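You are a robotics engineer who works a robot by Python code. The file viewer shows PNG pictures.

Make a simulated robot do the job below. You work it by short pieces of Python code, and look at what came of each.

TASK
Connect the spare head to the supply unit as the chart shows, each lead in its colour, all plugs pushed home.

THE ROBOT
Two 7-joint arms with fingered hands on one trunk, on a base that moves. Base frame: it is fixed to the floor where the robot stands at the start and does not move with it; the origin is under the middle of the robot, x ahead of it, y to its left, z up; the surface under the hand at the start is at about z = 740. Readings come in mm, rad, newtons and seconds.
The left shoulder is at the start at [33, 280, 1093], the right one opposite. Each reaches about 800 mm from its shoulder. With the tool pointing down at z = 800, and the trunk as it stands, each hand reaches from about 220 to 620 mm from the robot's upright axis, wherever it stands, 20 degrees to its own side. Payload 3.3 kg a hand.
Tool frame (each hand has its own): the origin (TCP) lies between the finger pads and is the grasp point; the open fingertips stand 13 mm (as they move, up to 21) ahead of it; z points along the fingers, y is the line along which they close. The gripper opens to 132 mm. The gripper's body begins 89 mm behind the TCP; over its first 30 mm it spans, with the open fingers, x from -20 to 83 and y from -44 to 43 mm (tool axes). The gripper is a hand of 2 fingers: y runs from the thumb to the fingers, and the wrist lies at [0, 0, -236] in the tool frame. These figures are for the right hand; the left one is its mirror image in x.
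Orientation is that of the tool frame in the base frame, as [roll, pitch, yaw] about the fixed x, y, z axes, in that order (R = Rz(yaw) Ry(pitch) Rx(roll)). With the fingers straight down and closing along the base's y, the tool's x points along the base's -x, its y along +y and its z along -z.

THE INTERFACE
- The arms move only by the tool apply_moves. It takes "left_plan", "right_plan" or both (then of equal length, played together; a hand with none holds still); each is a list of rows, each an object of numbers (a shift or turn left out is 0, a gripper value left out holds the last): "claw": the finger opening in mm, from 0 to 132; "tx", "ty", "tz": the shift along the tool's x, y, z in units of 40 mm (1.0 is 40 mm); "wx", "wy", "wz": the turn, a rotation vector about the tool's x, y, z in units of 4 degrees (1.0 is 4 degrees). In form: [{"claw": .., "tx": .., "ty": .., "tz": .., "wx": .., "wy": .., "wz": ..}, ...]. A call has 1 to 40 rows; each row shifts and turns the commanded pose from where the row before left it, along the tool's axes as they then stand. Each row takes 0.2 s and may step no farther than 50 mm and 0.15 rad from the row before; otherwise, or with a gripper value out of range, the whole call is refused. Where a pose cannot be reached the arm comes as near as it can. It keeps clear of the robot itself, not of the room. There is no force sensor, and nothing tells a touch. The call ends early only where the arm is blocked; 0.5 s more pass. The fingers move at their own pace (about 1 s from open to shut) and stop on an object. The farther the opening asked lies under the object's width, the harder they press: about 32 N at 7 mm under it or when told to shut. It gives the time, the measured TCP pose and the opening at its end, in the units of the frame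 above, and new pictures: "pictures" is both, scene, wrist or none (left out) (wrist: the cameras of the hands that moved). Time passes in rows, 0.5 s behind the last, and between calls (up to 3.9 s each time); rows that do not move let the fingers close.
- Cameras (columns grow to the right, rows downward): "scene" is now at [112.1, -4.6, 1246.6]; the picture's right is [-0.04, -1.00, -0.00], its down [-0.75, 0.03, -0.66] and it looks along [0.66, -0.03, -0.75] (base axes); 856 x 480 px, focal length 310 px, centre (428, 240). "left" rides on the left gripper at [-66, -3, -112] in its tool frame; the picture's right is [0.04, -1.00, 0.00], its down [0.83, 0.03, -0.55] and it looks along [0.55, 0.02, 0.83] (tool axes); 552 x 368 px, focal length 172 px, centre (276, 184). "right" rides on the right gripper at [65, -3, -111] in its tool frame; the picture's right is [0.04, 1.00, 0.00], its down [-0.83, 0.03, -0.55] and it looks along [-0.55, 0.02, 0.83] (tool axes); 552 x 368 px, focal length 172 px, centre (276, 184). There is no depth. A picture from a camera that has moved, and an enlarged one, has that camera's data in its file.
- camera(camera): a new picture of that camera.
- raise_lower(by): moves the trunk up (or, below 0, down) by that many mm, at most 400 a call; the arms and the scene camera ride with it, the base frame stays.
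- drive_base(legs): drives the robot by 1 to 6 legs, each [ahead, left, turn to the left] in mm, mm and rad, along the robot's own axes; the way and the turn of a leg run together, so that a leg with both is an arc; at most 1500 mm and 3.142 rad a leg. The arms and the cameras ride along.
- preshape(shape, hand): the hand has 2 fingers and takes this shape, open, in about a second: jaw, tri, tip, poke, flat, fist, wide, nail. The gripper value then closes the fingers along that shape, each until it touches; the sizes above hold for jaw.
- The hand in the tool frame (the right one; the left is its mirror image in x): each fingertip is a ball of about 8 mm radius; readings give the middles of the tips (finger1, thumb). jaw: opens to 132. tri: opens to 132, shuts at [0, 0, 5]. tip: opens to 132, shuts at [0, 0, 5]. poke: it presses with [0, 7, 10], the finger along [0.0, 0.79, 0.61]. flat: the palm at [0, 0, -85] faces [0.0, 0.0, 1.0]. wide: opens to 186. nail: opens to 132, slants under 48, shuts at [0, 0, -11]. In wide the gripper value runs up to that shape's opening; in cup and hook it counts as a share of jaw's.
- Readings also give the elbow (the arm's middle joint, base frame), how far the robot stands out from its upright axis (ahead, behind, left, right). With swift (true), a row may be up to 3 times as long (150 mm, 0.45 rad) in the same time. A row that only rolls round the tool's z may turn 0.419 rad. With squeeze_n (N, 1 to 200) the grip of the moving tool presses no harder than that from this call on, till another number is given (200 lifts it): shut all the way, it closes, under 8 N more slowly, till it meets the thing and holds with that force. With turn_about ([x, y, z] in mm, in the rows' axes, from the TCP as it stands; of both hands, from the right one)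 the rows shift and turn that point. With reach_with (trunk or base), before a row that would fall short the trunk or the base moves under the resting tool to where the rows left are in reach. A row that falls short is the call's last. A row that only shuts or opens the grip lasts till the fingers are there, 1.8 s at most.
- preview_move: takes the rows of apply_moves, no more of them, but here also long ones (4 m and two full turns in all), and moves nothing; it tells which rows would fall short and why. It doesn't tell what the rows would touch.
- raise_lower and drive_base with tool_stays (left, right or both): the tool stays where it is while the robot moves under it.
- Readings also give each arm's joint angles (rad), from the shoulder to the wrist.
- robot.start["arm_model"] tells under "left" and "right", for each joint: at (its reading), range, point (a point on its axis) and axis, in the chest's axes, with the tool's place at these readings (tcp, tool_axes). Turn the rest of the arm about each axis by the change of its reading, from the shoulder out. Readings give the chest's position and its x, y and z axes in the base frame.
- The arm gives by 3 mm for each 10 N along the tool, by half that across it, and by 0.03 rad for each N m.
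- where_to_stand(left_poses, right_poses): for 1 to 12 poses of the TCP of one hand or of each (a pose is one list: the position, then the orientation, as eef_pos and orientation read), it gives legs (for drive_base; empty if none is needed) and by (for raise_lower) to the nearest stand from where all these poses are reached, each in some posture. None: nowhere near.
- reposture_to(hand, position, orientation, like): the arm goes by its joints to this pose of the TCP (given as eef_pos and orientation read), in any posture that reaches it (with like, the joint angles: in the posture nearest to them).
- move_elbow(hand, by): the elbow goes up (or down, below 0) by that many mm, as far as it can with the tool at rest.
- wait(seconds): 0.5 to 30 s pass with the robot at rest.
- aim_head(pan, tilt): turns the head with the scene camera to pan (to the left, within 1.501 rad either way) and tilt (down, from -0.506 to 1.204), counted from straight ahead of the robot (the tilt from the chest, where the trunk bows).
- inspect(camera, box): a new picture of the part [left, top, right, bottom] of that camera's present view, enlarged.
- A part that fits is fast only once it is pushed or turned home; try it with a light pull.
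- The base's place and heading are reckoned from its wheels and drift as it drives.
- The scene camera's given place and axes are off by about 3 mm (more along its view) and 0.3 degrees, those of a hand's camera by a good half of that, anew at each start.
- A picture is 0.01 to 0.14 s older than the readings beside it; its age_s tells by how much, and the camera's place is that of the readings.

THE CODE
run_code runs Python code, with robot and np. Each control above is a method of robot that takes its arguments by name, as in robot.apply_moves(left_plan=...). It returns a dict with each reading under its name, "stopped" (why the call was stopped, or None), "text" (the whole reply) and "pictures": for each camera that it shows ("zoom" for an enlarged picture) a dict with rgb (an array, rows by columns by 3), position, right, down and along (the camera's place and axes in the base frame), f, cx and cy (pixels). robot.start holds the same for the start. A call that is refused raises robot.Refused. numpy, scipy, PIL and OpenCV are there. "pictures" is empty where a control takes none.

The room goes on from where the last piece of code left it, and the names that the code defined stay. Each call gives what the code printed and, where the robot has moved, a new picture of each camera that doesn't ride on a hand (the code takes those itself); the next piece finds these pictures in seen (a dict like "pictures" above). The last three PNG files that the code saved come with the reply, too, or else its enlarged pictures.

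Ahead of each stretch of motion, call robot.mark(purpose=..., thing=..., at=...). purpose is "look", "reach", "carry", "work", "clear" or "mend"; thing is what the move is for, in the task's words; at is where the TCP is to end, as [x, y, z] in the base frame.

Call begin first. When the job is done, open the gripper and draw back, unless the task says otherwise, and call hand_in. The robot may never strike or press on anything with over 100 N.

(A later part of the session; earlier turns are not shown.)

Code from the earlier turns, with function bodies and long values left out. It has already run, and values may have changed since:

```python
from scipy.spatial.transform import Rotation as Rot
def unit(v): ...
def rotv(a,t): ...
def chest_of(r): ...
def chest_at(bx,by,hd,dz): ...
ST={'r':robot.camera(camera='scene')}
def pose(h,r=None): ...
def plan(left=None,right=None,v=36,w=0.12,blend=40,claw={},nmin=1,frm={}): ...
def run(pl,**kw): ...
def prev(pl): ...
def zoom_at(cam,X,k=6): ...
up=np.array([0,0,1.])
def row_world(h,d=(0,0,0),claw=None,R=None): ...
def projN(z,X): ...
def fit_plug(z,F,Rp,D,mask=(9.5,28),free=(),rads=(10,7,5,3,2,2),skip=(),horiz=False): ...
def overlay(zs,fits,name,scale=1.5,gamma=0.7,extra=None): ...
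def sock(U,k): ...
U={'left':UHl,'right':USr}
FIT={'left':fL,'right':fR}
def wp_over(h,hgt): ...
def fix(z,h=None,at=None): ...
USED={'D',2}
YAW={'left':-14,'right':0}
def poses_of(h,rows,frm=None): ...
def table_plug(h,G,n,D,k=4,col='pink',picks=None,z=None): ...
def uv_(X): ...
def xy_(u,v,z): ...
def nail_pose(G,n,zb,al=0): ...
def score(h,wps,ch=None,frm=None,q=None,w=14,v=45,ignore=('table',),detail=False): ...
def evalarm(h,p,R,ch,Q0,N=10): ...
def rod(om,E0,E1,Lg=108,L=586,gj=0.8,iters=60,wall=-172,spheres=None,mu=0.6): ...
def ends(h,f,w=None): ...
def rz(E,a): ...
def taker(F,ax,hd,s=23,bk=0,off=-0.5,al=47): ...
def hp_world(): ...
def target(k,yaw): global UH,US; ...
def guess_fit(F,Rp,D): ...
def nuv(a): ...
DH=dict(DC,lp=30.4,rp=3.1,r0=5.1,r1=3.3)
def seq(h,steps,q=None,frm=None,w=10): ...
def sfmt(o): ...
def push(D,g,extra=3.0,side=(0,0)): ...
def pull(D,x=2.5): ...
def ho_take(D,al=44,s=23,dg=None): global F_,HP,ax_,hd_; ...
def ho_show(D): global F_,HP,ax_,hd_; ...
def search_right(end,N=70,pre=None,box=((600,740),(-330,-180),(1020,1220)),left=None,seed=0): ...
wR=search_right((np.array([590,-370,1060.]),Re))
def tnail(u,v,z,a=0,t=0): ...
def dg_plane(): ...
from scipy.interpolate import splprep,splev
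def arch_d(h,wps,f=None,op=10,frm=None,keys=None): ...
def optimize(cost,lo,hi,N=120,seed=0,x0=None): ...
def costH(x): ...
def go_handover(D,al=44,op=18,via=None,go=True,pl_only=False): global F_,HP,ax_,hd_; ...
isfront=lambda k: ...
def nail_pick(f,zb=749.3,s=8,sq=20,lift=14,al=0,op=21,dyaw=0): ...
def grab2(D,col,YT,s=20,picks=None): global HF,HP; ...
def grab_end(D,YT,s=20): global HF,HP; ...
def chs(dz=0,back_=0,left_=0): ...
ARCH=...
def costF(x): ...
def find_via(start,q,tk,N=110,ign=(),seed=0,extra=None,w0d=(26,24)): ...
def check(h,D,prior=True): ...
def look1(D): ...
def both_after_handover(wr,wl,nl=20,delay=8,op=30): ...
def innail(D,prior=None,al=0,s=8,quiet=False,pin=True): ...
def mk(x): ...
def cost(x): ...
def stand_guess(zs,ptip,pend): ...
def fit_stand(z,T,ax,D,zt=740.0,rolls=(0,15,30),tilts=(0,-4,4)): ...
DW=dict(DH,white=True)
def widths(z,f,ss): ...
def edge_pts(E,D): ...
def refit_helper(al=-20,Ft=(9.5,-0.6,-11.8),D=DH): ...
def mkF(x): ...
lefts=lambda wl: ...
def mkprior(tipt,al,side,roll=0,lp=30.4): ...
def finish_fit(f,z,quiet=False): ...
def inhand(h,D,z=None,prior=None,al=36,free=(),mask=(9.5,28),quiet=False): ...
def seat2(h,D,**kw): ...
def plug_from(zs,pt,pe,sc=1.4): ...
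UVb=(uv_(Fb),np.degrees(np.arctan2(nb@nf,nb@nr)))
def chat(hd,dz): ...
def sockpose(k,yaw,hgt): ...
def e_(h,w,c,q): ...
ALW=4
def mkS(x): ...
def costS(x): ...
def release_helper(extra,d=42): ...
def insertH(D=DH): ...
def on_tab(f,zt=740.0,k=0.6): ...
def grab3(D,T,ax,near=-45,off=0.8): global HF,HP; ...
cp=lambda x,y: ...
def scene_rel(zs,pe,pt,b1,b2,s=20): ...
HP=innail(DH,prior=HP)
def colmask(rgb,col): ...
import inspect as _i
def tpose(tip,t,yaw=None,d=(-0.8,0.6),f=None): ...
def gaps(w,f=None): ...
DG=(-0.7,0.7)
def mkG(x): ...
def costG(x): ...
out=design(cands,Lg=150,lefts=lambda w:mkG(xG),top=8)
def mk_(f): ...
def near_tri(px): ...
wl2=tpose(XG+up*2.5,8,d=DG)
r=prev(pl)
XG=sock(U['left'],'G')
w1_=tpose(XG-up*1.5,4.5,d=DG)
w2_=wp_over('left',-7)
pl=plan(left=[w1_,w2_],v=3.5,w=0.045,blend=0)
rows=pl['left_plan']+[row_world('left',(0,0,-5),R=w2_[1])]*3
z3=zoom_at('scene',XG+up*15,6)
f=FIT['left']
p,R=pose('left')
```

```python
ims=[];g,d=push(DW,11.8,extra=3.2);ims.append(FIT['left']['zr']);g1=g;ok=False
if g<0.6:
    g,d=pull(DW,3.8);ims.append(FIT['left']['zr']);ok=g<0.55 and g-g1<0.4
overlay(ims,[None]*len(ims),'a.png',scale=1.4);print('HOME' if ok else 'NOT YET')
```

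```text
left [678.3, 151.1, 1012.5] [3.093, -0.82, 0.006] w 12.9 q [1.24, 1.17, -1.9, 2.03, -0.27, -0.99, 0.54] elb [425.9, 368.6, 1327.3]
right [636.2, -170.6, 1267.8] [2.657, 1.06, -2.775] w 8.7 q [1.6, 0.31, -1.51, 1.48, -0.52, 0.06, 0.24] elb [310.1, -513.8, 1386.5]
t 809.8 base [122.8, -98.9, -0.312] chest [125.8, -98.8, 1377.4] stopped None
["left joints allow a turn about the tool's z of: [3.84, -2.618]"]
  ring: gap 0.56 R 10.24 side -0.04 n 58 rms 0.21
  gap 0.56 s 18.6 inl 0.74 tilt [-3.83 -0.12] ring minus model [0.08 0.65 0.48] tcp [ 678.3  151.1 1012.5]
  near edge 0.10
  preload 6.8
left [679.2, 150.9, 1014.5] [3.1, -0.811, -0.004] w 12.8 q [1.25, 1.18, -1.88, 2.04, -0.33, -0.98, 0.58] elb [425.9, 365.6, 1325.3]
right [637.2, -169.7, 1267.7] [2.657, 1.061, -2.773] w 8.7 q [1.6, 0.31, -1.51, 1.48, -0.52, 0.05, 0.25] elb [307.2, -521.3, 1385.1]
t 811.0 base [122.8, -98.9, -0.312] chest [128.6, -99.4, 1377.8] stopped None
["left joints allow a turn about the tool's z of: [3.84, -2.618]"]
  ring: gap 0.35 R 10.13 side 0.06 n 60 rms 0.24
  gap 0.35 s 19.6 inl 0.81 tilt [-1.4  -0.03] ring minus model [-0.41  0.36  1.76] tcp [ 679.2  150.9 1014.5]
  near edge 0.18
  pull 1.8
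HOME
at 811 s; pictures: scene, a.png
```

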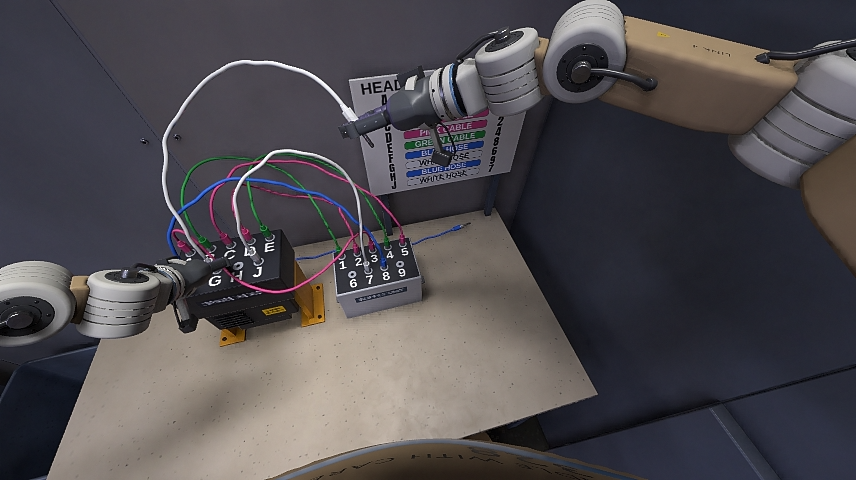

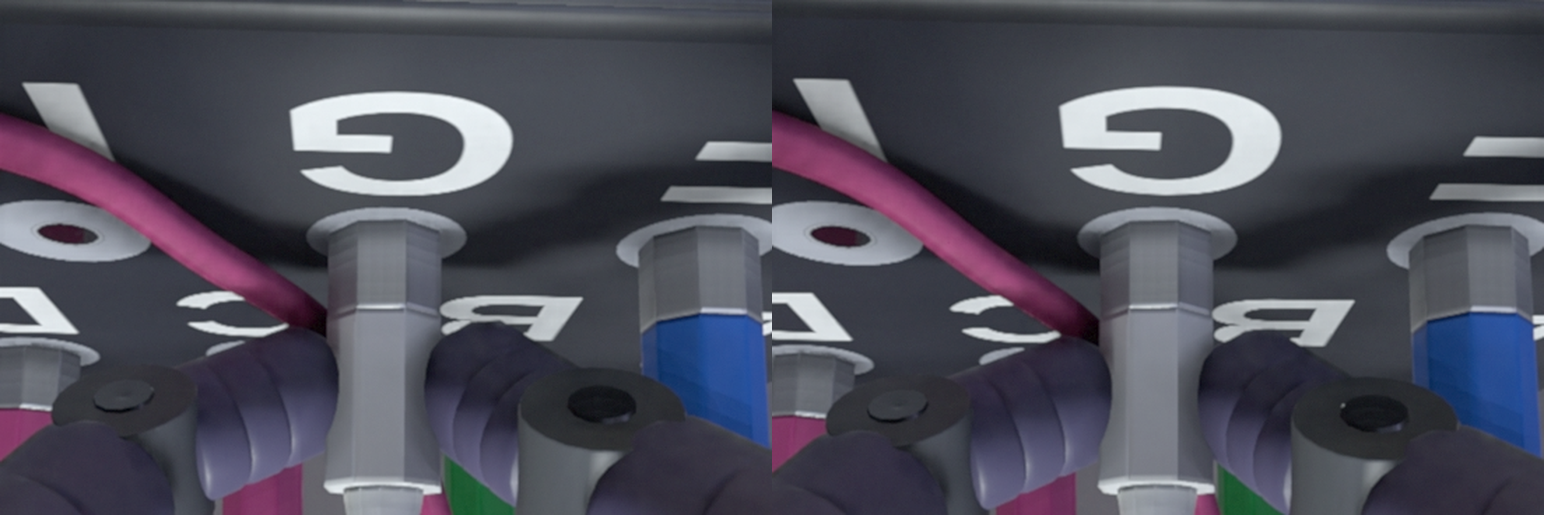

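```python
print(type(USED),USED)
USED.add('G') if isinstance(USED,set) else USED.append('G')
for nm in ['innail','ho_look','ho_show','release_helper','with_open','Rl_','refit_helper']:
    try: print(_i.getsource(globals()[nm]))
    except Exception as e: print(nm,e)
HP=innail(DH,prior=HP);F_,ax_,hd_=hp_world();print(uv_(F_),ax_,hd_)
```

```text
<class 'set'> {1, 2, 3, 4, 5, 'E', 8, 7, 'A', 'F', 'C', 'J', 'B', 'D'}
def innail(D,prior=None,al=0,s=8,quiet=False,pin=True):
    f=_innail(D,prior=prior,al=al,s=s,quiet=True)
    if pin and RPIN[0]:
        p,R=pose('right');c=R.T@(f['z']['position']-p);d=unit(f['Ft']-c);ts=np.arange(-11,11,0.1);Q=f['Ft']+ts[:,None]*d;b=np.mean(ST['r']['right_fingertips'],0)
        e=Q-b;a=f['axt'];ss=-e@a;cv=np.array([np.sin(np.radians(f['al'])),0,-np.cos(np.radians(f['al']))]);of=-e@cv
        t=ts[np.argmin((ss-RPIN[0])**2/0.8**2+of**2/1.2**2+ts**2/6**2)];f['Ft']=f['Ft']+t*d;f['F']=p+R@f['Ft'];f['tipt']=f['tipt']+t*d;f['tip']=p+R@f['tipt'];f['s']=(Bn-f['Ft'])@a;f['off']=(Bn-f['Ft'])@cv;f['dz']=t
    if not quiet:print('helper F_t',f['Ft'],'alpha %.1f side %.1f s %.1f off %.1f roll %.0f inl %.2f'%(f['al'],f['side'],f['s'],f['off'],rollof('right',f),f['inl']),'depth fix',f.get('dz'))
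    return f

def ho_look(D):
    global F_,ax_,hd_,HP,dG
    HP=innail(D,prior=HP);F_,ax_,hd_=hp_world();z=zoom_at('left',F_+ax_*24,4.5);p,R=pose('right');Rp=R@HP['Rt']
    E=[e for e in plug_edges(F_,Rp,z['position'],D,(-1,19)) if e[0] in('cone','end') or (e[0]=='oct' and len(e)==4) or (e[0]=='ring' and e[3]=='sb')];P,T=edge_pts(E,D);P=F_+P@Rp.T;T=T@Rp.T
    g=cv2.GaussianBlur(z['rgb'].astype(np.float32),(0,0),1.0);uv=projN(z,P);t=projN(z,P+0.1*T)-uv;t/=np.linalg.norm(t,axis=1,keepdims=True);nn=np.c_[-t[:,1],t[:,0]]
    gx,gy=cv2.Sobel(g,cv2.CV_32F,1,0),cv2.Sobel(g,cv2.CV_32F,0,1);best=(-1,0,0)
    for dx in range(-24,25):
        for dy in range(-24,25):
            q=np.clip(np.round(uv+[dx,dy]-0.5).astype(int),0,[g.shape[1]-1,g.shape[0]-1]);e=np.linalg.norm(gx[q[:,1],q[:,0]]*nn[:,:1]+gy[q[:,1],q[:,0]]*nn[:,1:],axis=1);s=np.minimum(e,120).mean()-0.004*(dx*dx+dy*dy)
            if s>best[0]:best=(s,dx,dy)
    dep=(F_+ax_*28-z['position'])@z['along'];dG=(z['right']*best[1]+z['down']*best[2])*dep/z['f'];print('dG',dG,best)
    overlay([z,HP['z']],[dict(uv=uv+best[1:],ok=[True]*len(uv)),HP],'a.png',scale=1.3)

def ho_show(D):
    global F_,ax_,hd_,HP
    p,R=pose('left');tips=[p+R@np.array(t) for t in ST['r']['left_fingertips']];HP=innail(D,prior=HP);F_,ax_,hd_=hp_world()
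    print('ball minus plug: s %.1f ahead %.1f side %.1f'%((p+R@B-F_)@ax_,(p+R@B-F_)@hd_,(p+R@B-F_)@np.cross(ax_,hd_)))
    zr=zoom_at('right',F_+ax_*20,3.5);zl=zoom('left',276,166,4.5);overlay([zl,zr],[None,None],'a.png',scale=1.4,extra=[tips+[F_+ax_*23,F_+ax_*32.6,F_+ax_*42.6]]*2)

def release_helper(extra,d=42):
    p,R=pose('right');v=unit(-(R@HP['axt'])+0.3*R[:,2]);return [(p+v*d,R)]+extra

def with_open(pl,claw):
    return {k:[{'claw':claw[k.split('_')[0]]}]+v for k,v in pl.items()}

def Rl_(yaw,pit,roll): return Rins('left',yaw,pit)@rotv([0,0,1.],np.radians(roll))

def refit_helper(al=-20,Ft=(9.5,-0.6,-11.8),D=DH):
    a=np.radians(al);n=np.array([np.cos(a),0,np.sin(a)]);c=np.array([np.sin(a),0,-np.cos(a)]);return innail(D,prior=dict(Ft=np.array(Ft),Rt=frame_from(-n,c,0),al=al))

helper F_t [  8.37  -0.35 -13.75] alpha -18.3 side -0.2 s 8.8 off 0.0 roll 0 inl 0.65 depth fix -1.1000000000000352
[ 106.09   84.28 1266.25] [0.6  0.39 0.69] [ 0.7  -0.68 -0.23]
at 811 s; pictures: 1620_zoom.png
```

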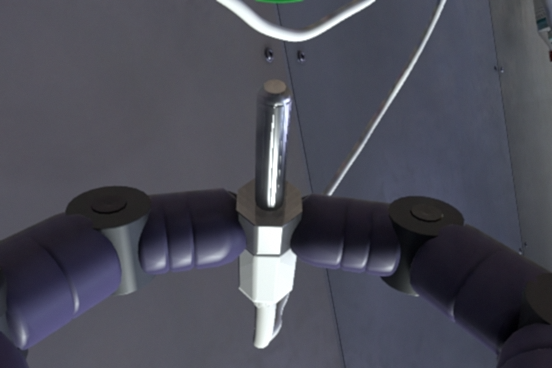

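```python
o=[o for o in out if o[1][0]==(108,85,1270)][0];Pq=o[7];print(np.array([uv_(x) for x in Pq])[::2].round())
t_,_=splprep(np.array(Pq).T,s=0,k=3);ARCH['G6']=np.array(splev(np.linspace(0.05,0.9,60),t_)).T
q=np.array(ST['r']['left_joint angles']);tk=[taker(F_,ax_,hd_,bk=85,s=55,al=44),taker(F_,ax_,hd_,bk=20,s=35,al=44),taker(F_,ax_,hd_,al=44)]
def exG(w):
    a=arch_d('left',w[1:-2],None,op=20,frm=w[0]);return 1.5*min(a,20)
via=find_via(pose('left'),q,tk,ign=('plugG','plugF'),extra=exG,N=130)
print([uv_(w[0]).round() for w in via+tk],arch_d('left',via[1:]+tk[:1],None,op=20,frm=via[0]))
```

```text
[[-256.   92. 1067.]
 [-269.  101. 1123.]
 [-268.   91. 1180.]
 [-249.   70. 1231.]
 [-215.   44. 1271.]
 [-171.   21. 1301.]
 [-118.    6. 1323.]
 [ -62.    2. 1337.]
 [  -4.   10. 1341.]
 [  49.   30. 1330.]
 [  88.   61. 1299.]]
[-98.7, 98.3, 1082.6, -27.8, 52.6, -15.0, -70.2, 115.1, 1136.2, -56.2, 49.7, -30.0] (np.float64(0.3), 23, 'plugJ', array([ 1.76,  0.64, -1.43,  1.57, -0.94,  0.28,  1.07]), 541, 1.12, 23)
[array([-229.,   90., 1038.]), array([ -99.,   98., 1083.]), array([ -70.,  115., 1136.]), array([  26.,  119., 1327.]), array([  75.,   80., 1298.]), array([  92.,   72., 1285.])] 15.52375386552723
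at 811 s; pictures: none, as the robot has not moved
```

```python
om=o[6];a0=o[8];E0=ends('left',FIT['left']);E1=rz(ends('right',HP),a0)
om2,Pq,lam=rod(om,E0,E1,iters=400,Lg=150,L=586,mu=0.3);print(np.array([uv_(x) for x in Pq])[::2].round())
t_,_=splprep(np.array(Pq).T,s=0,k=3);ARCH['G6']=np.array(splev(np.linspace(0.02,0.9,60),t_)).T
sc_=robot.camera(camera='scene')['pictures']['scene'];sc_=fix(sc_,'scene') if False else sc_
overlay([sc_],[dict(uv=projN(sc_,np.vstack([ARCH[k] for k in ARCH])),ok=[True]*999)],'a.png',scale=2)
via=find_via(pose('left'),q,tk,ign=('plugG','plugF'),extra=exG,N=130,seed=1)
print([uv_(w[0]).round() for w in via+tk],{k:round(arch_d('left',via[1:]+tk[:1],None,op=20,frm=via[0],keys=[k])) for k in ARCH})
```

```text
[[-228.   64. 1034.]
 [-230.   57. 1092.]
 [-228.   36. 1146.]
 [-217.    7. 1196.]
 [-190.  -21. 1240.]
 [-150.  -39. 1278.]
 [-101.  -44. 1309.]
 [ -47.  -34. 1329.]
 [   6.   -9. 1336.]
 [  52.   25. 1326.]
 [  87.   60. 1296.]]
[-138.7, 108.8, 1064.6, -41.6, 51.2, -15.0, -43.3, 100.3, 1187.4, -48.5, 50.0, -26.3] (np.float64(0.31), 26, 'plugJ', array([ 1.8 ,  0.65, -1.49,  1.57, -0.9 ,  0.29,  1.09]), 535, 1.17, 22)
[array([-229.,   90., 1038.]), array([-139.,  109., 1065.]), array([ -43.,  100., 1187.]), array([  26.,  119., 1327.]), array([  75.,   80., 1298.]), array([  92.,   72., 1285.])] {'A3': 15, 'F8': 24, 'J7': 28, 'G6': 15}
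at 811 s; pictures: a.png
```

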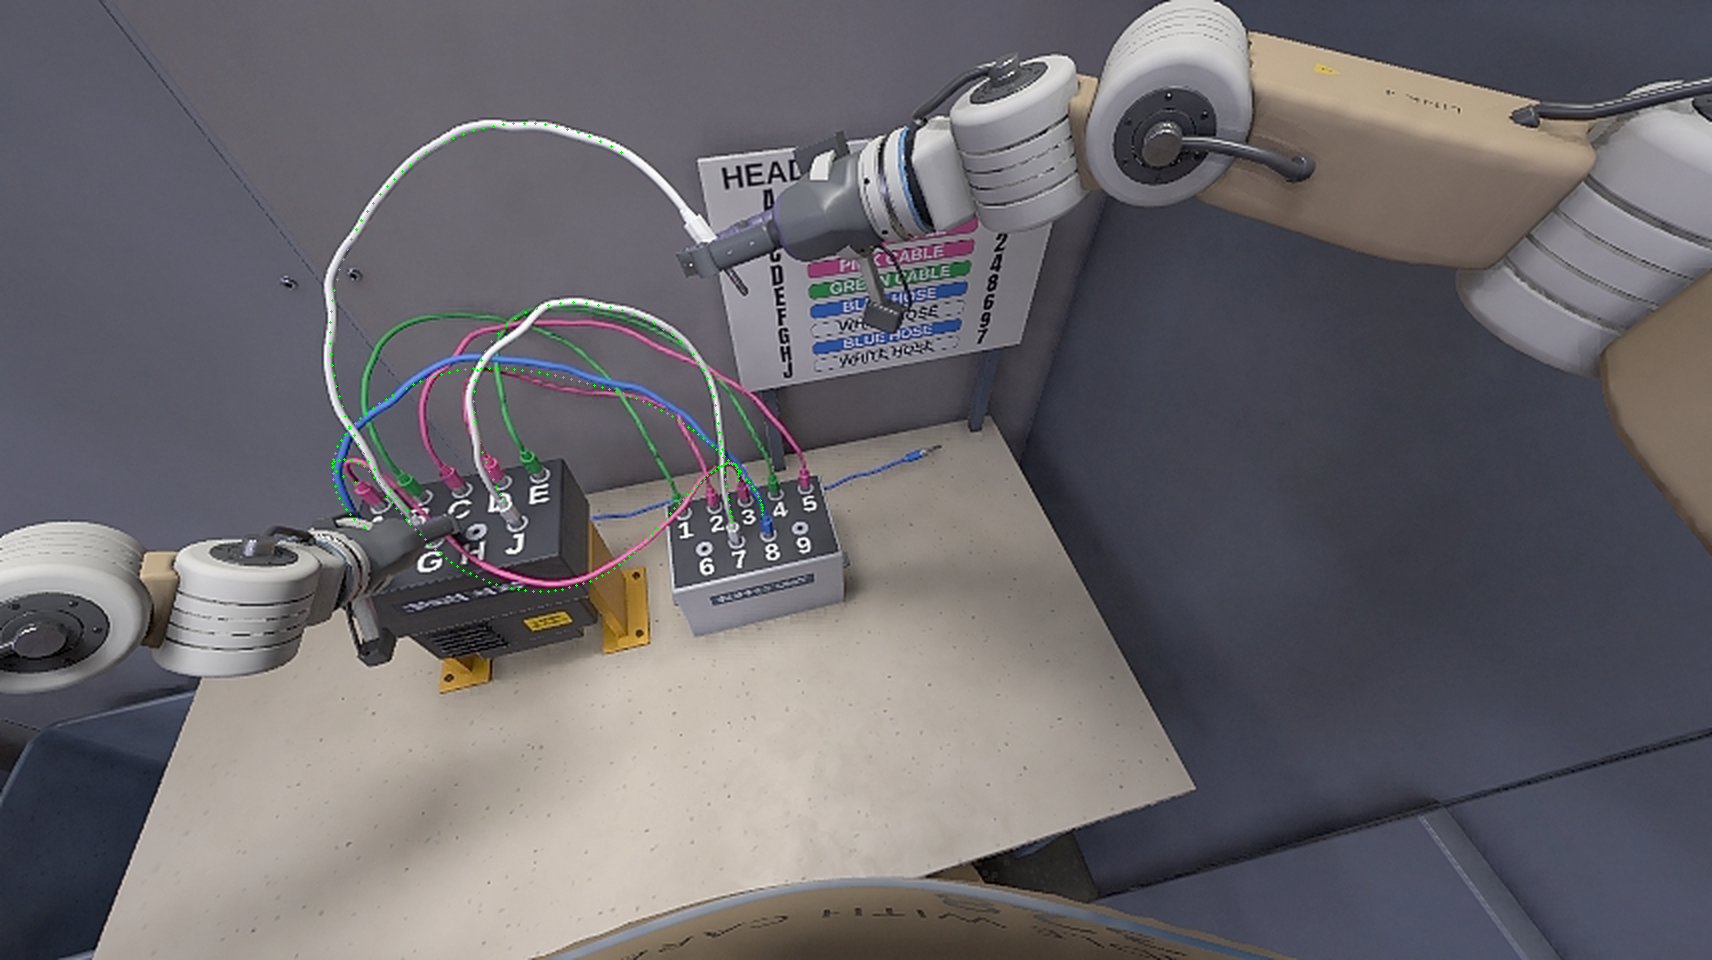

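```python
go_handover(DH,via=via,op=19)
```

```text
helper F_t [  8.25  -0.38 -13.78] alpha -17.3 side -0.3 s 8.7 off -0.2 roll 0 inl 0.65 depth fix -2.2000000000000313
{'left_plan': 18} every row is in reach
left fingertips at the last pose, as now bent (base frame): [[627.0, -161.0, 1307.0], [636.0, -146.0, 1292.0]]
left margin 0.31 {'head': (11.6, 0, 0), 'plugG': (0.9, 0, 8), 'plugF': (-3.4, 0, 2), 'plugC': (39.8, 0, 8), 'plugJ': (25.9, 4, 8), 'plugB': (41.9, 0, 0)} end q [1.84, 0.7, -1.48, 1.63, -0.93, 0.31, 1.11] elb [ 502.  251. 1442.]
[288, 289, 290, 288, 273, 256, 227, 194, 162, 131, 103, 84, 64, 48, 38, 22, 11, 12, 11]
{'left_plan': 16} every row is in reach
left fingertips at the last pose, as now bent (base frame): [[634.0, -179.0, 1294.0], [643.0, -164.0, 1279.0]]
left [632.4, -150.5, 1299.7] [2.337, -0.367, -0.208] w 24.6 q [1.83, 0.72, -1.47, 1.66, -0.93, 0.3, 1.11] elb [497.2, 253.0, 1443.8]
right [636.1, -170.9, 1268.2] [2.656, 1.063, -2.773] w 8.7 q [1.6, 0.31, -1.51, 1.49, -0.51, 0.05, 0.24] elb [307.9, -518.3, 1390.7]
t 816.0 base [122.8, -98.9, -0.312] chest [128.7, -99.4, 1380.8] stopped None
["left joints allow a turn about the tool's z of: [4.538, -2.094]"]
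helper F_t [  8.29  -0.36 -13.86] alpha -18.0 side -0.3 s 8.8 off -0.1 roll 0 inl 0.66 depth fix -2.300000000000031
dG [ 0.5   1.02 -1.46] (np.float64(99.89138514647124), 9, -2)
at 816 s; pictures: scene, a.png
```

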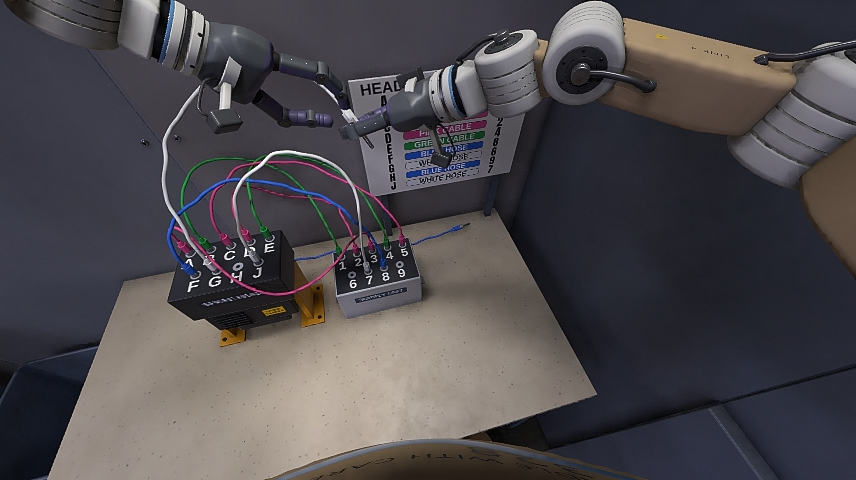

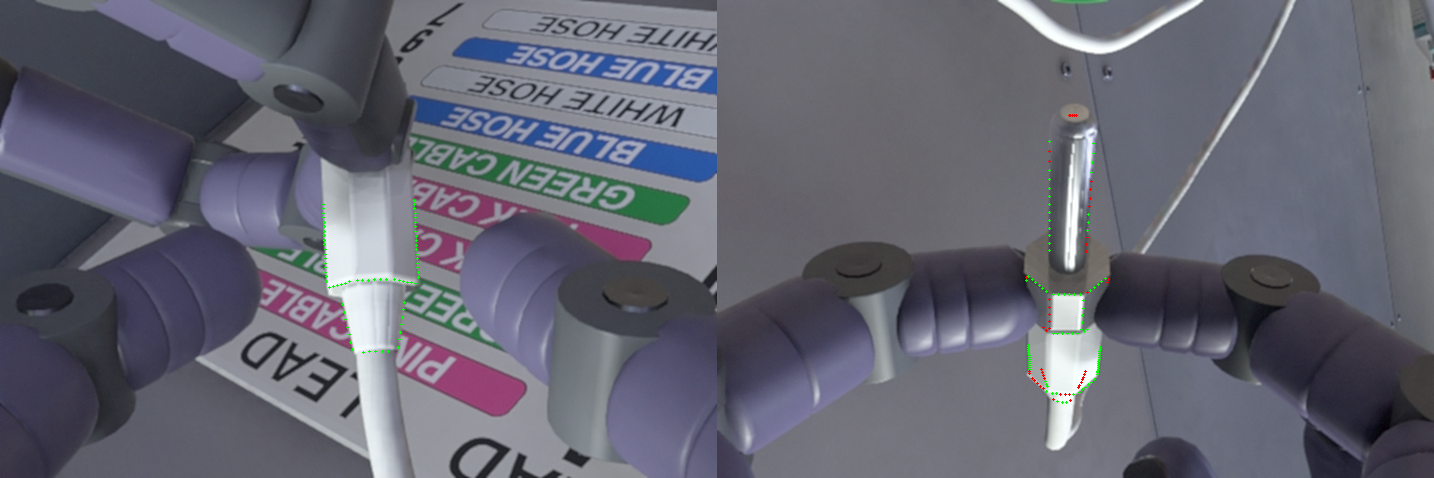

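```python
print(dg_plane());ho_take(DH,dg=dg_plane(),s=22)
```

```text
[ 0.51  1.01 -1.46]
left [635.1, -170.7, 1285.1] [2.339, -0.356, -0.207] w 24.6 q [1.8, 0.66, -1.48, 1.61, -0.91, 0.28, 1.1] elb [503.8, 237.4, 1438.3]
right [636.0, -170.9, 1268.2] [2.656, 1.063, -2.773] w 8.7 q [1.6, 0.31, -1.51, 1.49, -0.51, 0.05, 0.24] elb [307.9, -518.3, 1390.7]
t 817.2 base [122.8, -98.9, -0.312] chest [128.8, -99.6, 1380.8] stopped None
["left joints allow a turn about the tool's z of: [4.538, -2.094]"]
helper F_t [  8.2   -0.34 -13.91] alpha -18.4 side -0.3 s 8.7 off -0.2 roll -0 inl 0.61 depth fix -2.2000000000000313
ball minus plug: s 19.8 ahead -1.1 side -1.1
at 817 s; pictures: scene, a.png
```

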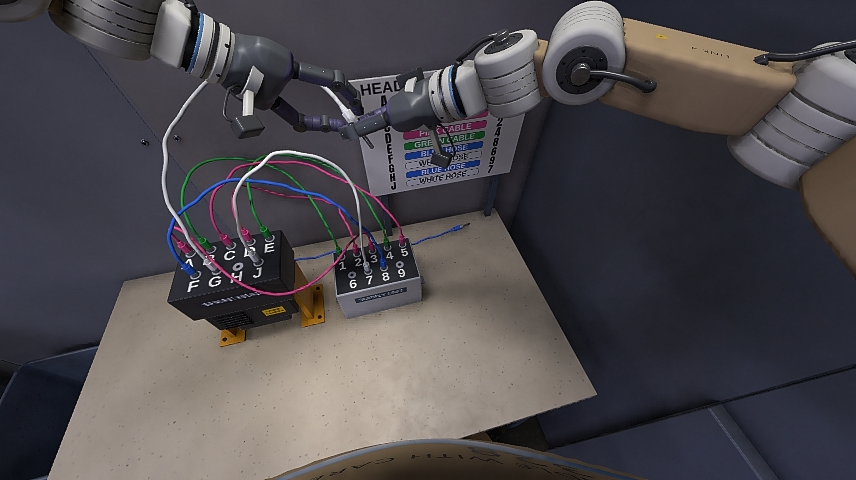

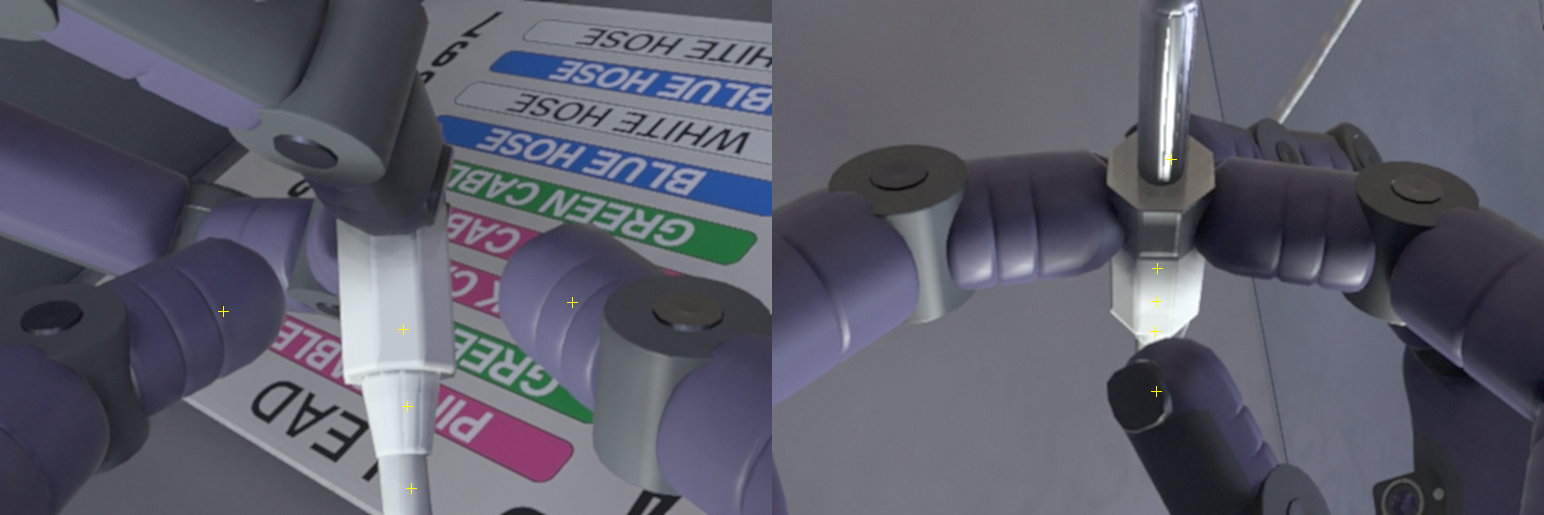

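```python
run({'left_plan':[row_world('left',hd_*1.6+ax_*0.6),{'claw':0},{}]});ho_show(DH)
Fho=F_+dg_plane()
```

```text
left [636.8, -169.4, 1285.1] [2.337, -0.358, -0.211] w 9.0 q [1.8, 0.65, -1.48, 1.6, -0.91, 0.28, 1.09] elb [503.5, 234.1, 1441.6]
right [636.0, -170.5, 1268.6] [2.656, 1.063, -2.773] w 8.7 q [1.6, 0.31, -1.51, 1.49, -0.51, 0.05, 0.24] elb [310.0, -519.7, 1387.4]
t 818.7 base [122.8, -98.9, -0.312] chest [128.7, -99.5, 1380.8] stopped None
["left joints allow a turn about the tool's z of: [4.538, -2.094]"]
helper F_t [  8.54  -0.26 -13.74] alpha -20.7 side -0.5 s 9.0 off 0.5 roll 4 inl 0.53 depth fix -1.8000000000000327
ball minus plug: s 21.1 ahead -0.4 side -0.8
at 819 s; pictures: scene, a.png
```

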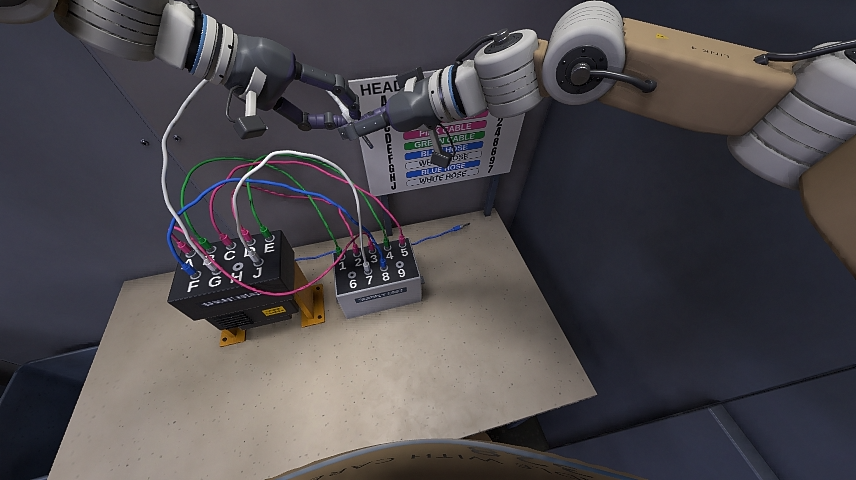

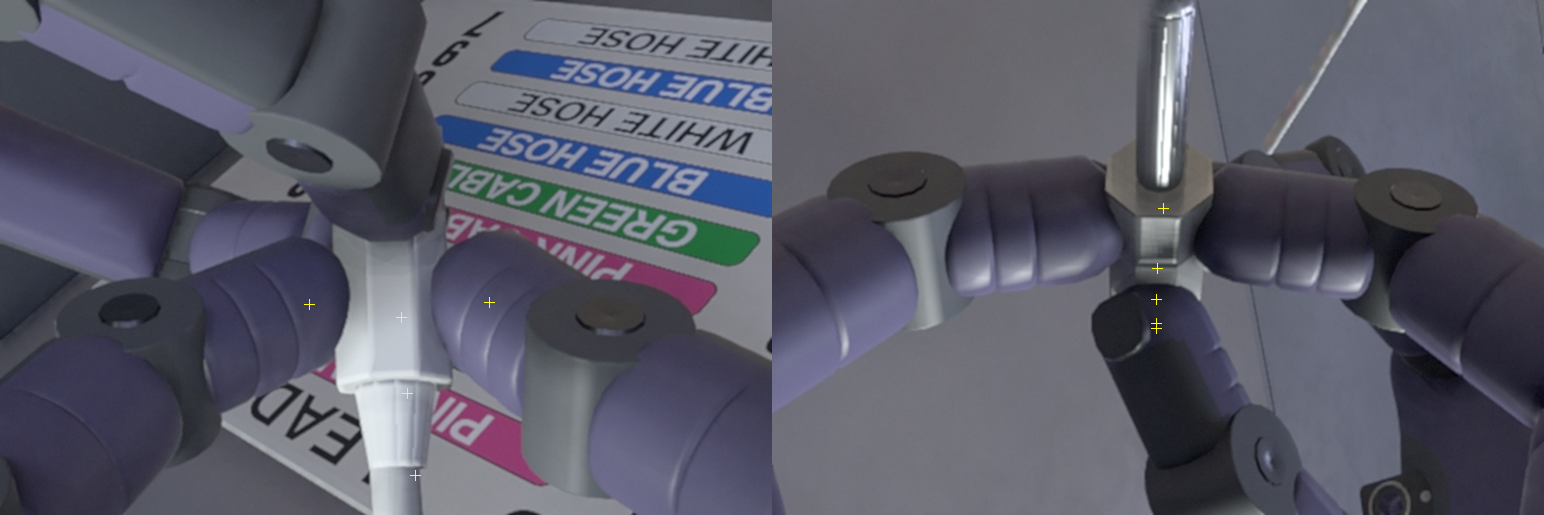

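```python
target(6,-12);FIT['left']=guess_fit(Fho,pose('right')[1]@HP['Rt'],DW);print(FIT['left']['al'],FIT['left']['tipt'])
G6=ARCH.pop('G6');ch=chest_of(ST['r']);X6=sock(U['left'],6)
for yaw in (-4,-8,-12,-16,-22):
    YAW['left']=yaw
    for hg in (12,-33):
        w=wp_over('left',hg);e=evalarm('left',*w,ch,np.array([0.9,0.3,-1.6,1.0,0.3,0,0.]),N=12);print(yaw,hg,gaps(w),e[1] and np.round(e[1],2),e[2] and round(e[2]),e[3],np.round(e[4],2) if e[4] is not None else None)
print(uv_(pose('left')[0]+pose('left')[1]@FIT['left']['tipt']))
print(np.array([uv_(x) for x in ARCH['A3']])[::4].round())
```

```text
44.47039620822343 [-36.86   0.19  41.71]
-4 12 {'supply': 8.2, 'plug7': 14.5, 'A3': (-4.6, 5), 'F8': (34.8, 13), 'J7': (8.6, 10)} 0.68 49 plug7 [ 0.91  0.28 -1.52  1.41 -0.56 -1.31  0.6 ]
-4 -33 {'supply': -36.8, 'plug7': -2.5, 'A3': (19.5, 7), 'F8': (35.7, 13), 'J7': (5.1, 10)} 0.64 20 plug7 [ 0.85  0.24 -1.63  1.25 -0.2  -1.21  0.37]
-8 12 {'supply': 8.2, 'plug7': 14.5, 'A3': (-3.1, 6), 'F8': (37.9, 10), 'J7': (10.6, 10)} 0.72 50 plug7 [ 0.96  0.31 -1.6   1.45 -0.56 -1.25  0.62]
-8 -33 {'supply': -36.8, 'plug7': -0.5, 'A3': (15.3, 7), 'F8': (38.9, 11), 'J7': (6.9, 10)} 0.67 22 plug7 [ 0.89  0.27 -1.7   1.29 -0.23 -1.16  0.4 ]
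-12 12 {'supply': 8.2, 'plug7': 14.7, 'A3': (-5.7, 6), 'F8': (39.4, 10), 'J7': (12.6, 10)} 0.76 52 plug7 [ 0.99  0.36 -1.66  1.49 -0.48 -1.2   0.55]
-12 -33 {'supply': -36.8, 'plug7': 1.5, 'A3': (11.2, 7), 'F8': (41.2, 10), 'J7': (8.9, 10)} 0.73 25 plug7 [ 0.84  0.32 -1.65  1.34 -0.06 -1.12  0.16]
-16 12 {'supply': 8.2, 'plug7': 14.9, 'A3': (-7.1, 6), 'F8': (41.1, 10), 'J7': (14.7, 10)} 0.79 54 plug7 [ 1.03  0.39 -1.74  1.53 -0.43 -1.13  0.52]
-16 -33 {'supply': -36.8, 'plug7': 3.6, 'A3': (6.6, 7), 'F8': (42.8, 10), 'J7': (11.0, 10)} 0.77 28 plug7 [ 0.78  0.36 -1.59  1.37  0.06 -1.06 -0.04]
-22 12 {'supply': 8.2, 'plug7': 15.4, 'A3': (-6.8, 6), 'F8': (43.8, 10), 'J7': (16.3, 8)} 0.87 57 plug7 [ 0.96  0.47 -1.68  1.58 -0.23 -1.07  0.2 ]
-22 -33 {'supply': -36.8, 'plug7': 6.9, 'A3': (-0.3, 7), 'F8': (45.4, 10), 'J7': (14.1, 10)} 0.82 32 plug7 [ 0.84  0.41 -1.68  1.4   0.01 -0.97  0.01]
[ 120.55  102.38 1245.22]
[[-293.    2. 1033.]
 [-295.    2. 1064.]
 [-272.   12. 1072.]
 [-255.   27. 1060.]
 [-247.   45. 1041.]
 [-236.   63. 1024.]
 [-223.   82. 1011.]
 [-207.  100.  999.]
 [-187.  115.  987.]
 [-166.  126.  976.]
 [-141.  132.  967.]
 [-115.  133.  960.]
 [ -88.  130.  959.]
 [ -63.  125.  965.]
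 [ -39.  118.  975.]
 [ -17.  107.  986.]
 [   5.   93.  996.]
 [  25.   77. 1000.]
 [  44.   57.  997.]
 [  60.   38.  988.]
 [  72.   20.  971.]
 [  79.    7.  949.]
 [  79.    0.  921.]]
at 819 s; pictures: none, as the robot has not moved
```

```python
YAW['left']=-8;w4=wp_over('left',9)
def costS6(x):
    w=mkS(x);s=score('left',w+[wp_over('left',-33)],w=10,ignore=('table','supply','plug7'));a=arch_d('left',w[:2],FIT['left']);a2=arch_d('left',w[2:],FIT['left'],frm=w[1]);P=np.array([pose('left')[0]]+[q[0] for q in w]);L=np.linalg.norm(np.diff(P,axis=0),axis=1).sum()
    return 150*min(s[0],0.3)+1.5*min(a,16)+2*min(a2,0)+min(s[1],20)-0.08*L,round(s[0],2),round(s[1]),s[2],s[3].round(2),round(a),round(a2,1),round(L)
xS=optimize(costS6,[40,100,1030,-35,-15,-10, 15,95,888,-16,-8],[110,170,1150,-8,20,20, 50,140,925,-2,8],N=130)
endR=(np.array([540,-385,1035.]),None)
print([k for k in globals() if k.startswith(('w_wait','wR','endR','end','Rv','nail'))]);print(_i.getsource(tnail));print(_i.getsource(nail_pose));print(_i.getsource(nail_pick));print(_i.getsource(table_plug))
```

```text
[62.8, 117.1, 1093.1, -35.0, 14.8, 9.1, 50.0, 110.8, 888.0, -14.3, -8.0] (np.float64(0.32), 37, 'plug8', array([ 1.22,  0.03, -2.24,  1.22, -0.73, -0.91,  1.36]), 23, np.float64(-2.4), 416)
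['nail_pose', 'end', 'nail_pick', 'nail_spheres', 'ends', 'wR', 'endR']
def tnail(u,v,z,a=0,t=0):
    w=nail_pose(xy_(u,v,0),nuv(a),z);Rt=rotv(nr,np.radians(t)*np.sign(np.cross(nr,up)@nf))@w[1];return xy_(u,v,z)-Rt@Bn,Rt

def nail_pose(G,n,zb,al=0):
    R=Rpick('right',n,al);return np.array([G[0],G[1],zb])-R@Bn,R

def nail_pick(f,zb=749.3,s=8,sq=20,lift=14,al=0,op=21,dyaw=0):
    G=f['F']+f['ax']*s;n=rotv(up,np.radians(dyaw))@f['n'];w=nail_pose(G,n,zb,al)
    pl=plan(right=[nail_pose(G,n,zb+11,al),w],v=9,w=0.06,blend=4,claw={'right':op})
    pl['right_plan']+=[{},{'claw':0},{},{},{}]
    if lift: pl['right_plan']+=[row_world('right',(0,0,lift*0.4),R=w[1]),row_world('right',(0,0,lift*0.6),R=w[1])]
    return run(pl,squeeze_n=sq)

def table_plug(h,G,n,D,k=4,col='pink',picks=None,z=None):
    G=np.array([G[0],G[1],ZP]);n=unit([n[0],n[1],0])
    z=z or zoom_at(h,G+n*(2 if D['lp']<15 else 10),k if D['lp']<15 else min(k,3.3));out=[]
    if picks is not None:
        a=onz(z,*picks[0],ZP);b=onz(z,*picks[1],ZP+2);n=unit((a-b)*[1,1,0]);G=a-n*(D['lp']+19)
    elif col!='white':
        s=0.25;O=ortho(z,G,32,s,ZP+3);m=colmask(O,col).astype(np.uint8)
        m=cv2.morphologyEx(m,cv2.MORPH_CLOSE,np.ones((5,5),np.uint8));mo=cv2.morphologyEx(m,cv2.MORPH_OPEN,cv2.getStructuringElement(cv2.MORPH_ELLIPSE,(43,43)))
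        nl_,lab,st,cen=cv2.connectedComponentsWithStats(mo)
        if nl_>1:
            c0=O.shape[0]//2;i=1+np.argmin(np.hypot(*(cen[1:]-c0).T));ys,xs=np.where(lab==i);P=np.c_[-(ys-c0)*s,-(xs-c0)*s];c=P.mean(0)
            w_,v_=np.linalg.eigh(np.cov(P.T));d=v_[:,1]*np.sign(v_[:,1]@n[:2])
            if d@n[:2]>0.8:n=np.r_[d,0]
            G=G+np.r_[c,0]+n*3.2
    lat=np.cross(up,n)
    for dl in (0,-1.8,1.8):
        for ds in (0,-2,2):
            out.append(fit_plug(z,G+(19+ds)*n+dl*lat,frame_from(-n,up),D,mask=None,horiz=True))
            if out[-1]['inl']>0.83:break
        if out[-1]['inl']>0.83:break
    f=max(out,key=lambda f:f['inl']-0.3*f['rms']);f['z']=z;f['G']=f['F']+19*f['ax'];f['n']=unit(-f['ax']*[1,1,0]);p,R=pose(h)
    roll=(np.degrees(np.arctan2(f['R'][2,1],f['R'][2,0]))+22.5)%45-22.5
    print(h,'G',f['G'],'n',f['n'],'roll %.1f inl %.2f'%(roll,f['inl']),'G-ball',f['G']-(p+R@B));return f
at 819 s; pictures: none, as the robot has not moved
```

```python
print(UVb, wR)
zb1=zoom_at('scene',xy_(340,-100,747),6);zb2=zoom_at('scene',xy_(-50,-100,747),6)
overlay([zb1,zb2],[None,None],'a.png',scale=1.1,extra=[[xy_(381.6,-115.4,747)],None])
```

```text
(array([ 381.59, -115.42,  747.  ]), np.float64(-10.482974476807119)) [(array([ 621.45, -198.43, 1224.04]), array([[ 0.11, -0.79,  0.61],
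       [ 0.51,  0.57,  0.65],
       [-0.86,  0.24,  0.46]])), (array([ 675.08, -191.94, 1126.03]), array([[-0.33, -0.6 ,  0.73],
       [-0.28,  0.8 ,  0.53],
       [-0.9 , -0.03, -0.43]])), (array([ 590., -370., 1060.]), array([[-0.06, -1.  , -0.  ],
       [-1.  ,  0.06, -0.  ],
       [ 0.  ,  0.  , -1.  ]]))]
at 819 s; pictures: a.png
```

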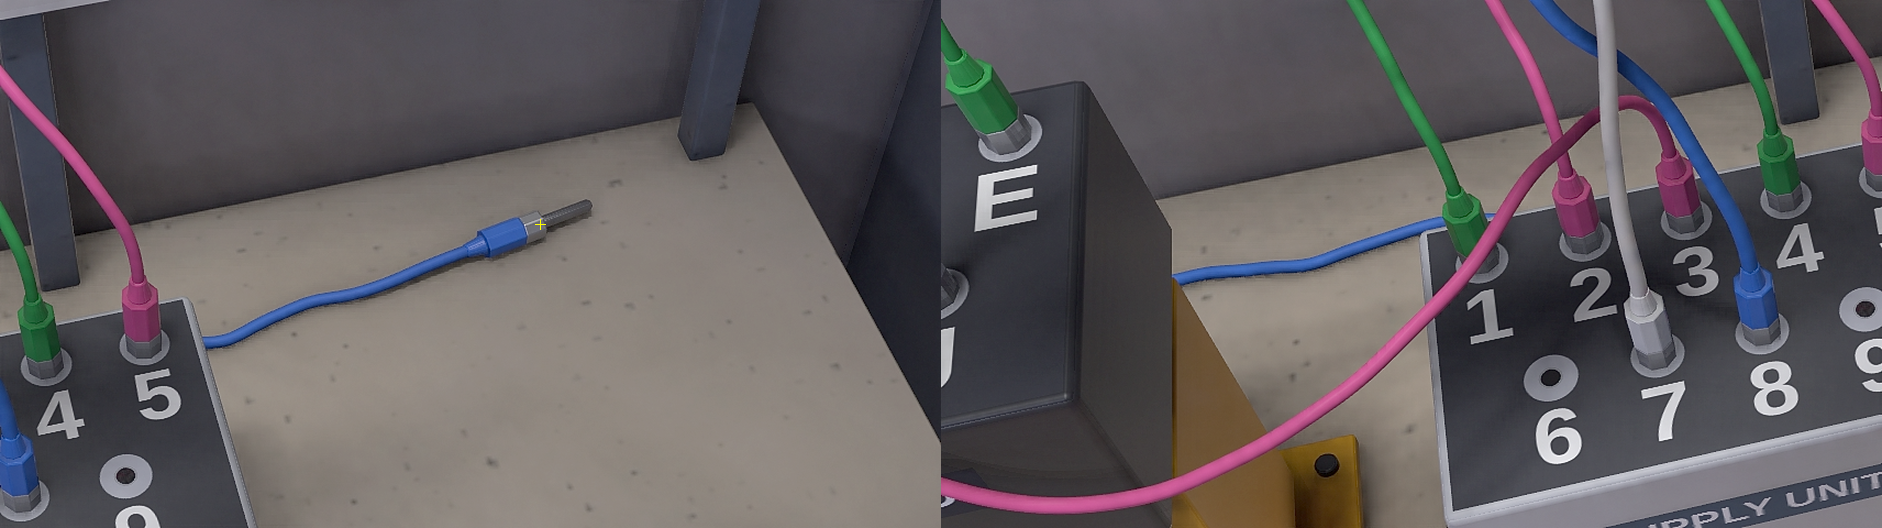

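```python
import linecache
ks=sorted([k for k in linecache.cache if k.startswith('code')],key=lambda k:int(k[4:]))
src={k:''.join(linecache.cache[k][2]) for k in ks}
print(len(ks),ks[-3:])
for k in ks:
    for l in src[k].split('\n'):
        if 'drive_base' in l or 'raise_lower' in l: print(k,l[:330])
print([k for k in ks if 'tnail' in src[k]])
```

```text
355 ['code352', 'code353', 'code354']
code14 r=upd(robot.drive_base(legs=[[123,-93,-0.106]]));report(r)
code79 r=upd(robot.drive_base(legs=[[0,0,np.radians(34)]],tool_stays='right'));report(r)
code86     r=upd(robot.raise_lower(by=190));report(r)
code87 r=upd(robot.raise_lower(by=float(ST['r']['trunk travel left (down, up)'][1])-4));report(r)
code91 r=upd(robot.drive_base(legs=[[3,0,np.radians(-27.8)]],tool_stays='right'));report(r)
code131     r=upd(robot.drive_base(legs=[[0,0,0.55]],tool_stays='right'));report(r);print(r['text'][:300])
code132 r=upd(robot.raise_lower(by=-235,tool_stays='right'));report(r)
code133     r=run(pl);r=upd(robot.raise_lower(by=-65));report(r)
code144         r=upd(robot.raise_lower(by=235));report(r);HP=innail(DC,prior=HP)
code145 r=upd(robot.drive_base(legs=[[0,0,-0.45-np.radians(10)]],tool_stays='right'));report(r);HP=innail(DC,prior=HP)
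code171     r=upd(robot.raise_lower(by=-200));report(r)
code180 r=upd(robot.drive_base(legs=[[0,0,np.radians(26.5)-hd0]],tool_stays='right'));report(r)
code181     r=run(pl);r=upd(robot.raise_lower(by=-66));report(r)
code186     r=upd(robot.raise_lower(by=262));report(r)
code186         r=upd(robot.drive_base(legs=[[0,0,np.radians(-18)-r['robot x, y, heading'][2]]],tool_stays='right'));report(r)
code251     r=upd(robot.raise_lower(by=-DZ));report()
code259 r=upd(robot.raise_lower(by=75));report()
code308 r=upd(robot.drive_base(legs=[[0,0,float(np.radians(14)+0.308)]],tool_stays='right'));report()
code310 r=upd(robot.raise_lower(by=-225));report()
code313     r=upd(robot.raise_lower(by=225));report();print(uv_(np.array(r['right_elbow'])))
code316 r=upd(robot.drive_base(legs=[[0,0,float(-0.308-0.244)]],tool_stays='right'));report()
code354         if 'drive_base' in l or 'raise_lower' in l: print(k,l[:330])
['code181', 'code182', 'code183', 'code212', 'code352', 'code354']
at 819 s; pictures: none, as the robot has not moved
```

```python
for k in ['code302','code303','code304']: print('#####',k);print(src[k])
print(ALW)
for hd in (22,26.5):
  for dz in (20,45,70):
    ch_=chest_at(122.8-dz*0.04,-98.9,hd,dz);o=[]
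    for t in (8,11,14):
        w=tnail(374,-114,751,-10,t);e=evalarm('right',*w,ch_,np.array([1.3,0.5,-1.7,0.9,-0.3,-0.5,0.]),N=14);o.append((t,e[1] and round(e[1],2),e[2] and round(e[2]),e[3]))
    print(hd,dz,o,None if e[4] is None else e[4].round(2))
```

```text
##### code302
print(tri_pts(zs,[(x/1.3,y/1.3) for x,y in [(208,370),(210,300),(260,255),(320,215),(380,200),(450,207),(520,220)]],zr,'blue',zr=(900,1400)))
for x in (520,545,570):
  for a_ in (ALW,):
    Wr=(np.array([x,-385,1035.]),wh[1]);wr=release_helper([])+[(np.array([600,-280,1190.]),rmix(pose('right')[1],wh[1],0.45)),Wr]
    o,q=seq('right',[('arm',wr),('turn',14),('ride',-230),('arm',[wh]),('arm',[w2])]);print(x,sfmt(o),q.round(2),robot.preview_move(**plan(right=wr))['text'][:100])
##### code303
ARCH['F8']=curve([(-270,61,1033),(-269,55,1075),(-245,36,1120),(-207,20,1140),(-120,15,1158),(-41,19,1128),(20,28,1085),(70,45,1020),(98,58,960),(101,61,915)],90)
Wr=(np.array([540,-385,1035.]),wh[1])
wr=search_right(Wr,N=60,box=((560,700),(-330,-200),(1100,1250)))
##### code304
p,R=pose('right');ax=R@HP['axt'];best=[]
for a_,b_,c_ in [(1,0.3,0),(1,0,0.5),(1,-0.3,0.5),(1,-0.5,0),(1,-0.6,0.6),(1,-0.9,0.3)]:
    v=unit(-a_*ax-b_*R[:,2]-c_*up);v=unit(v-R[:,1]*(v@R[:,1])*0.7);w=[(p+v*42,R)]+wr[1:]
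    pr=plan(right=w,v=38,w=0.125,blend=40);print((a_,b_,c_),(R.T@v).round(2),[int(hand_gap(pose('left'),b,10,30)[0]) for b in poses_of('right',pr['right_plan'])[:8]],end=' ');clear(pr,w=12,thr=60);best.append(w)
4
22 20 [(8, np.float64(0.06), 5, 'chart'), (11, np.float64(0.16), 9, 'wall'), (14, np.float64(0.4), 12, 'wall')] [ 1.55  0.87 -1.92  0.7  -1.03  0.18 -1.32]
22 45 [(8, np.float64(0.02), 5, 'chart'), (11, np.float64(0.13), 9, 'wall'), (14, np.float64(0.28), 12, 'wall')] [ 1.46  0.81 -1.85  0.58 -1.    0.19 -1.38]
22 70 [(8, None, None, None), (11, np.float64(0.06), 9, 'wall'), (14, np.float64(0.19), 12, 'wall')] [ 1.41  0.75 -1.99  0.49 -0.88  0.31 -1.31]
26.5 20 [(8, np.float64(0.27), 5, 'chart'), (11, np.float64(0.37), 9, 'wall'), (14, np.float64(0.45), 12, 'wall')] [ 1.58  1.07 -1.93  0.91 -1.01  0.11 -1.26]
26.5 45 [(8, np.float64(0.1), 5, 'chart'), (11, np.float64(0.36), 9, 'wall'), (14, np.float64(0.51), 12, 'wall')] [ 1.49  1.03 -1.9   0.84 -0.95  0.13 -1.27]
26.5 70 [(8, np.float64(0.1), 5, 'chart'), (11, np.float64(0.26), 9, 'wall'), (14, np.float64(0.45), 12, 'wall')] [ 1.4   0.98 -1.87  0.75 -0.9   0.16 -1.29]
at 819 s; pictures: none, as the robot has not moved
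```

```python
Wr=(np.array([540,-385,1035.]),nail_pose(xy_(374,-114,0),nuv(-10),783,4)[1])
p,R=pose('right');ax=R@HP['axt'];v=unit(-ax+0.5*R[:,2]);v=unit(v-R[:,1]*(v@R[:,1])*0.7);pre=[(p+v*42,R)]
wr=search_right(Wr,N=70,pre=pre,box=((560,700),(-330,-200),(1100,1250)))
o,q=seq('right',[('arm',wr),('turn',26.5),('ride',-240),('arm',[tnail(372,-95,790,-10,10)]),('arm',[tnail(374,-114,751,-10,10)])]);print(sfmt(o),q.round(2))
xS2=np.array([62,117,1090,-30,12,9, 27,118,897,-10,-2]);wl=mkS(xS2);print(costS6(xS2),{k:(round(arch_d('left',wl[:2],FIT['left'],keys=[k])),round(arch_d('left',wl[2:],FIT['left'],frm=wl[1],keys=[k]))) for k in ARCH})
pl,ok=both_after_handover(wr,wl,nl=22,delay=7)
print([uv_(a[0]+a[1]@FIT['left']['tipt']).round().astype(int).tolist() for a in poses_of('left',pl['left_plan'])[7::2]])
```

```text
(np.float64(0.24952011487145143), np.float64(45.92521610515786), 'rwall') [ 570.82 -315.41 1123.69    0.51  -21.63]
0.26 44 rwall | 0.17 66 rwall | 9.00 71 rwall | 0.19 29 chart | 9.00 1000000000 None [ 1.62  0.9  -2.38  0.76 -0.78  0.44 -1.06]
(np.float64(20.92003854441822), np.float64(0.16), 37, 'plug8', array([ 1.23,  0.02, -2.26,  1.22, -0.74, -0.9 ,  1.39]), 16, np.float64(-7.2), 405) {'A3': (16, -7), 'F8': (61, 43), 'J7': (54, 19)}
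[11, 11, 17, 37, 67, 93, 122, 149, 170, 177, 179, 181, 184, 184, 183, 181, 181, 185, 192, 199, 208, 216, 218, 222, 227, 223, 220, 218, 218]
left margin 0.19 {'supply': (50.9, 28, 8), 'plug1': (46.0, 28, 0), 'plug2': (46.4, 28, 8), 'plug8': (44.6, 28, 9), 'plug7': (12.9, 28, 8)} end q [1.33, 0.05, -2.2, 1.37, -0.91, -0.92, 1.51] elb [ 494.   70. 1295.]
right margin 0.25 {'rwall': (45.9, 6, 23)} end q [1.75, -0.08, -2.32, 1.01, -1.03, 0.49, -0.8] elb [ 347. -416. 1413.]
{'left_plan': 29, 'right_plan': 29} every row is in reach
left fingertips at the last pose, as now bent (base frame): [[654.0, -111.0, 931.0], [656.0, -88.0, 933.0]]
right fingertips at the last pose, as now bent (base frame): [[529.0, -384.0, 1047.0], [553.0, -382.0, 1047.0]]
[[120, 103, 1243], [114, 104, 1225], [101, 108, 1190], [85, 112, 1146], [69, 115, 1101], [56, 117, 1053], [47, 117, 1005], [39, 117, 957], [29, 107, 911], [22, 82, 885], [20, 64, 879]]
at 819 s; pictures: scene
```

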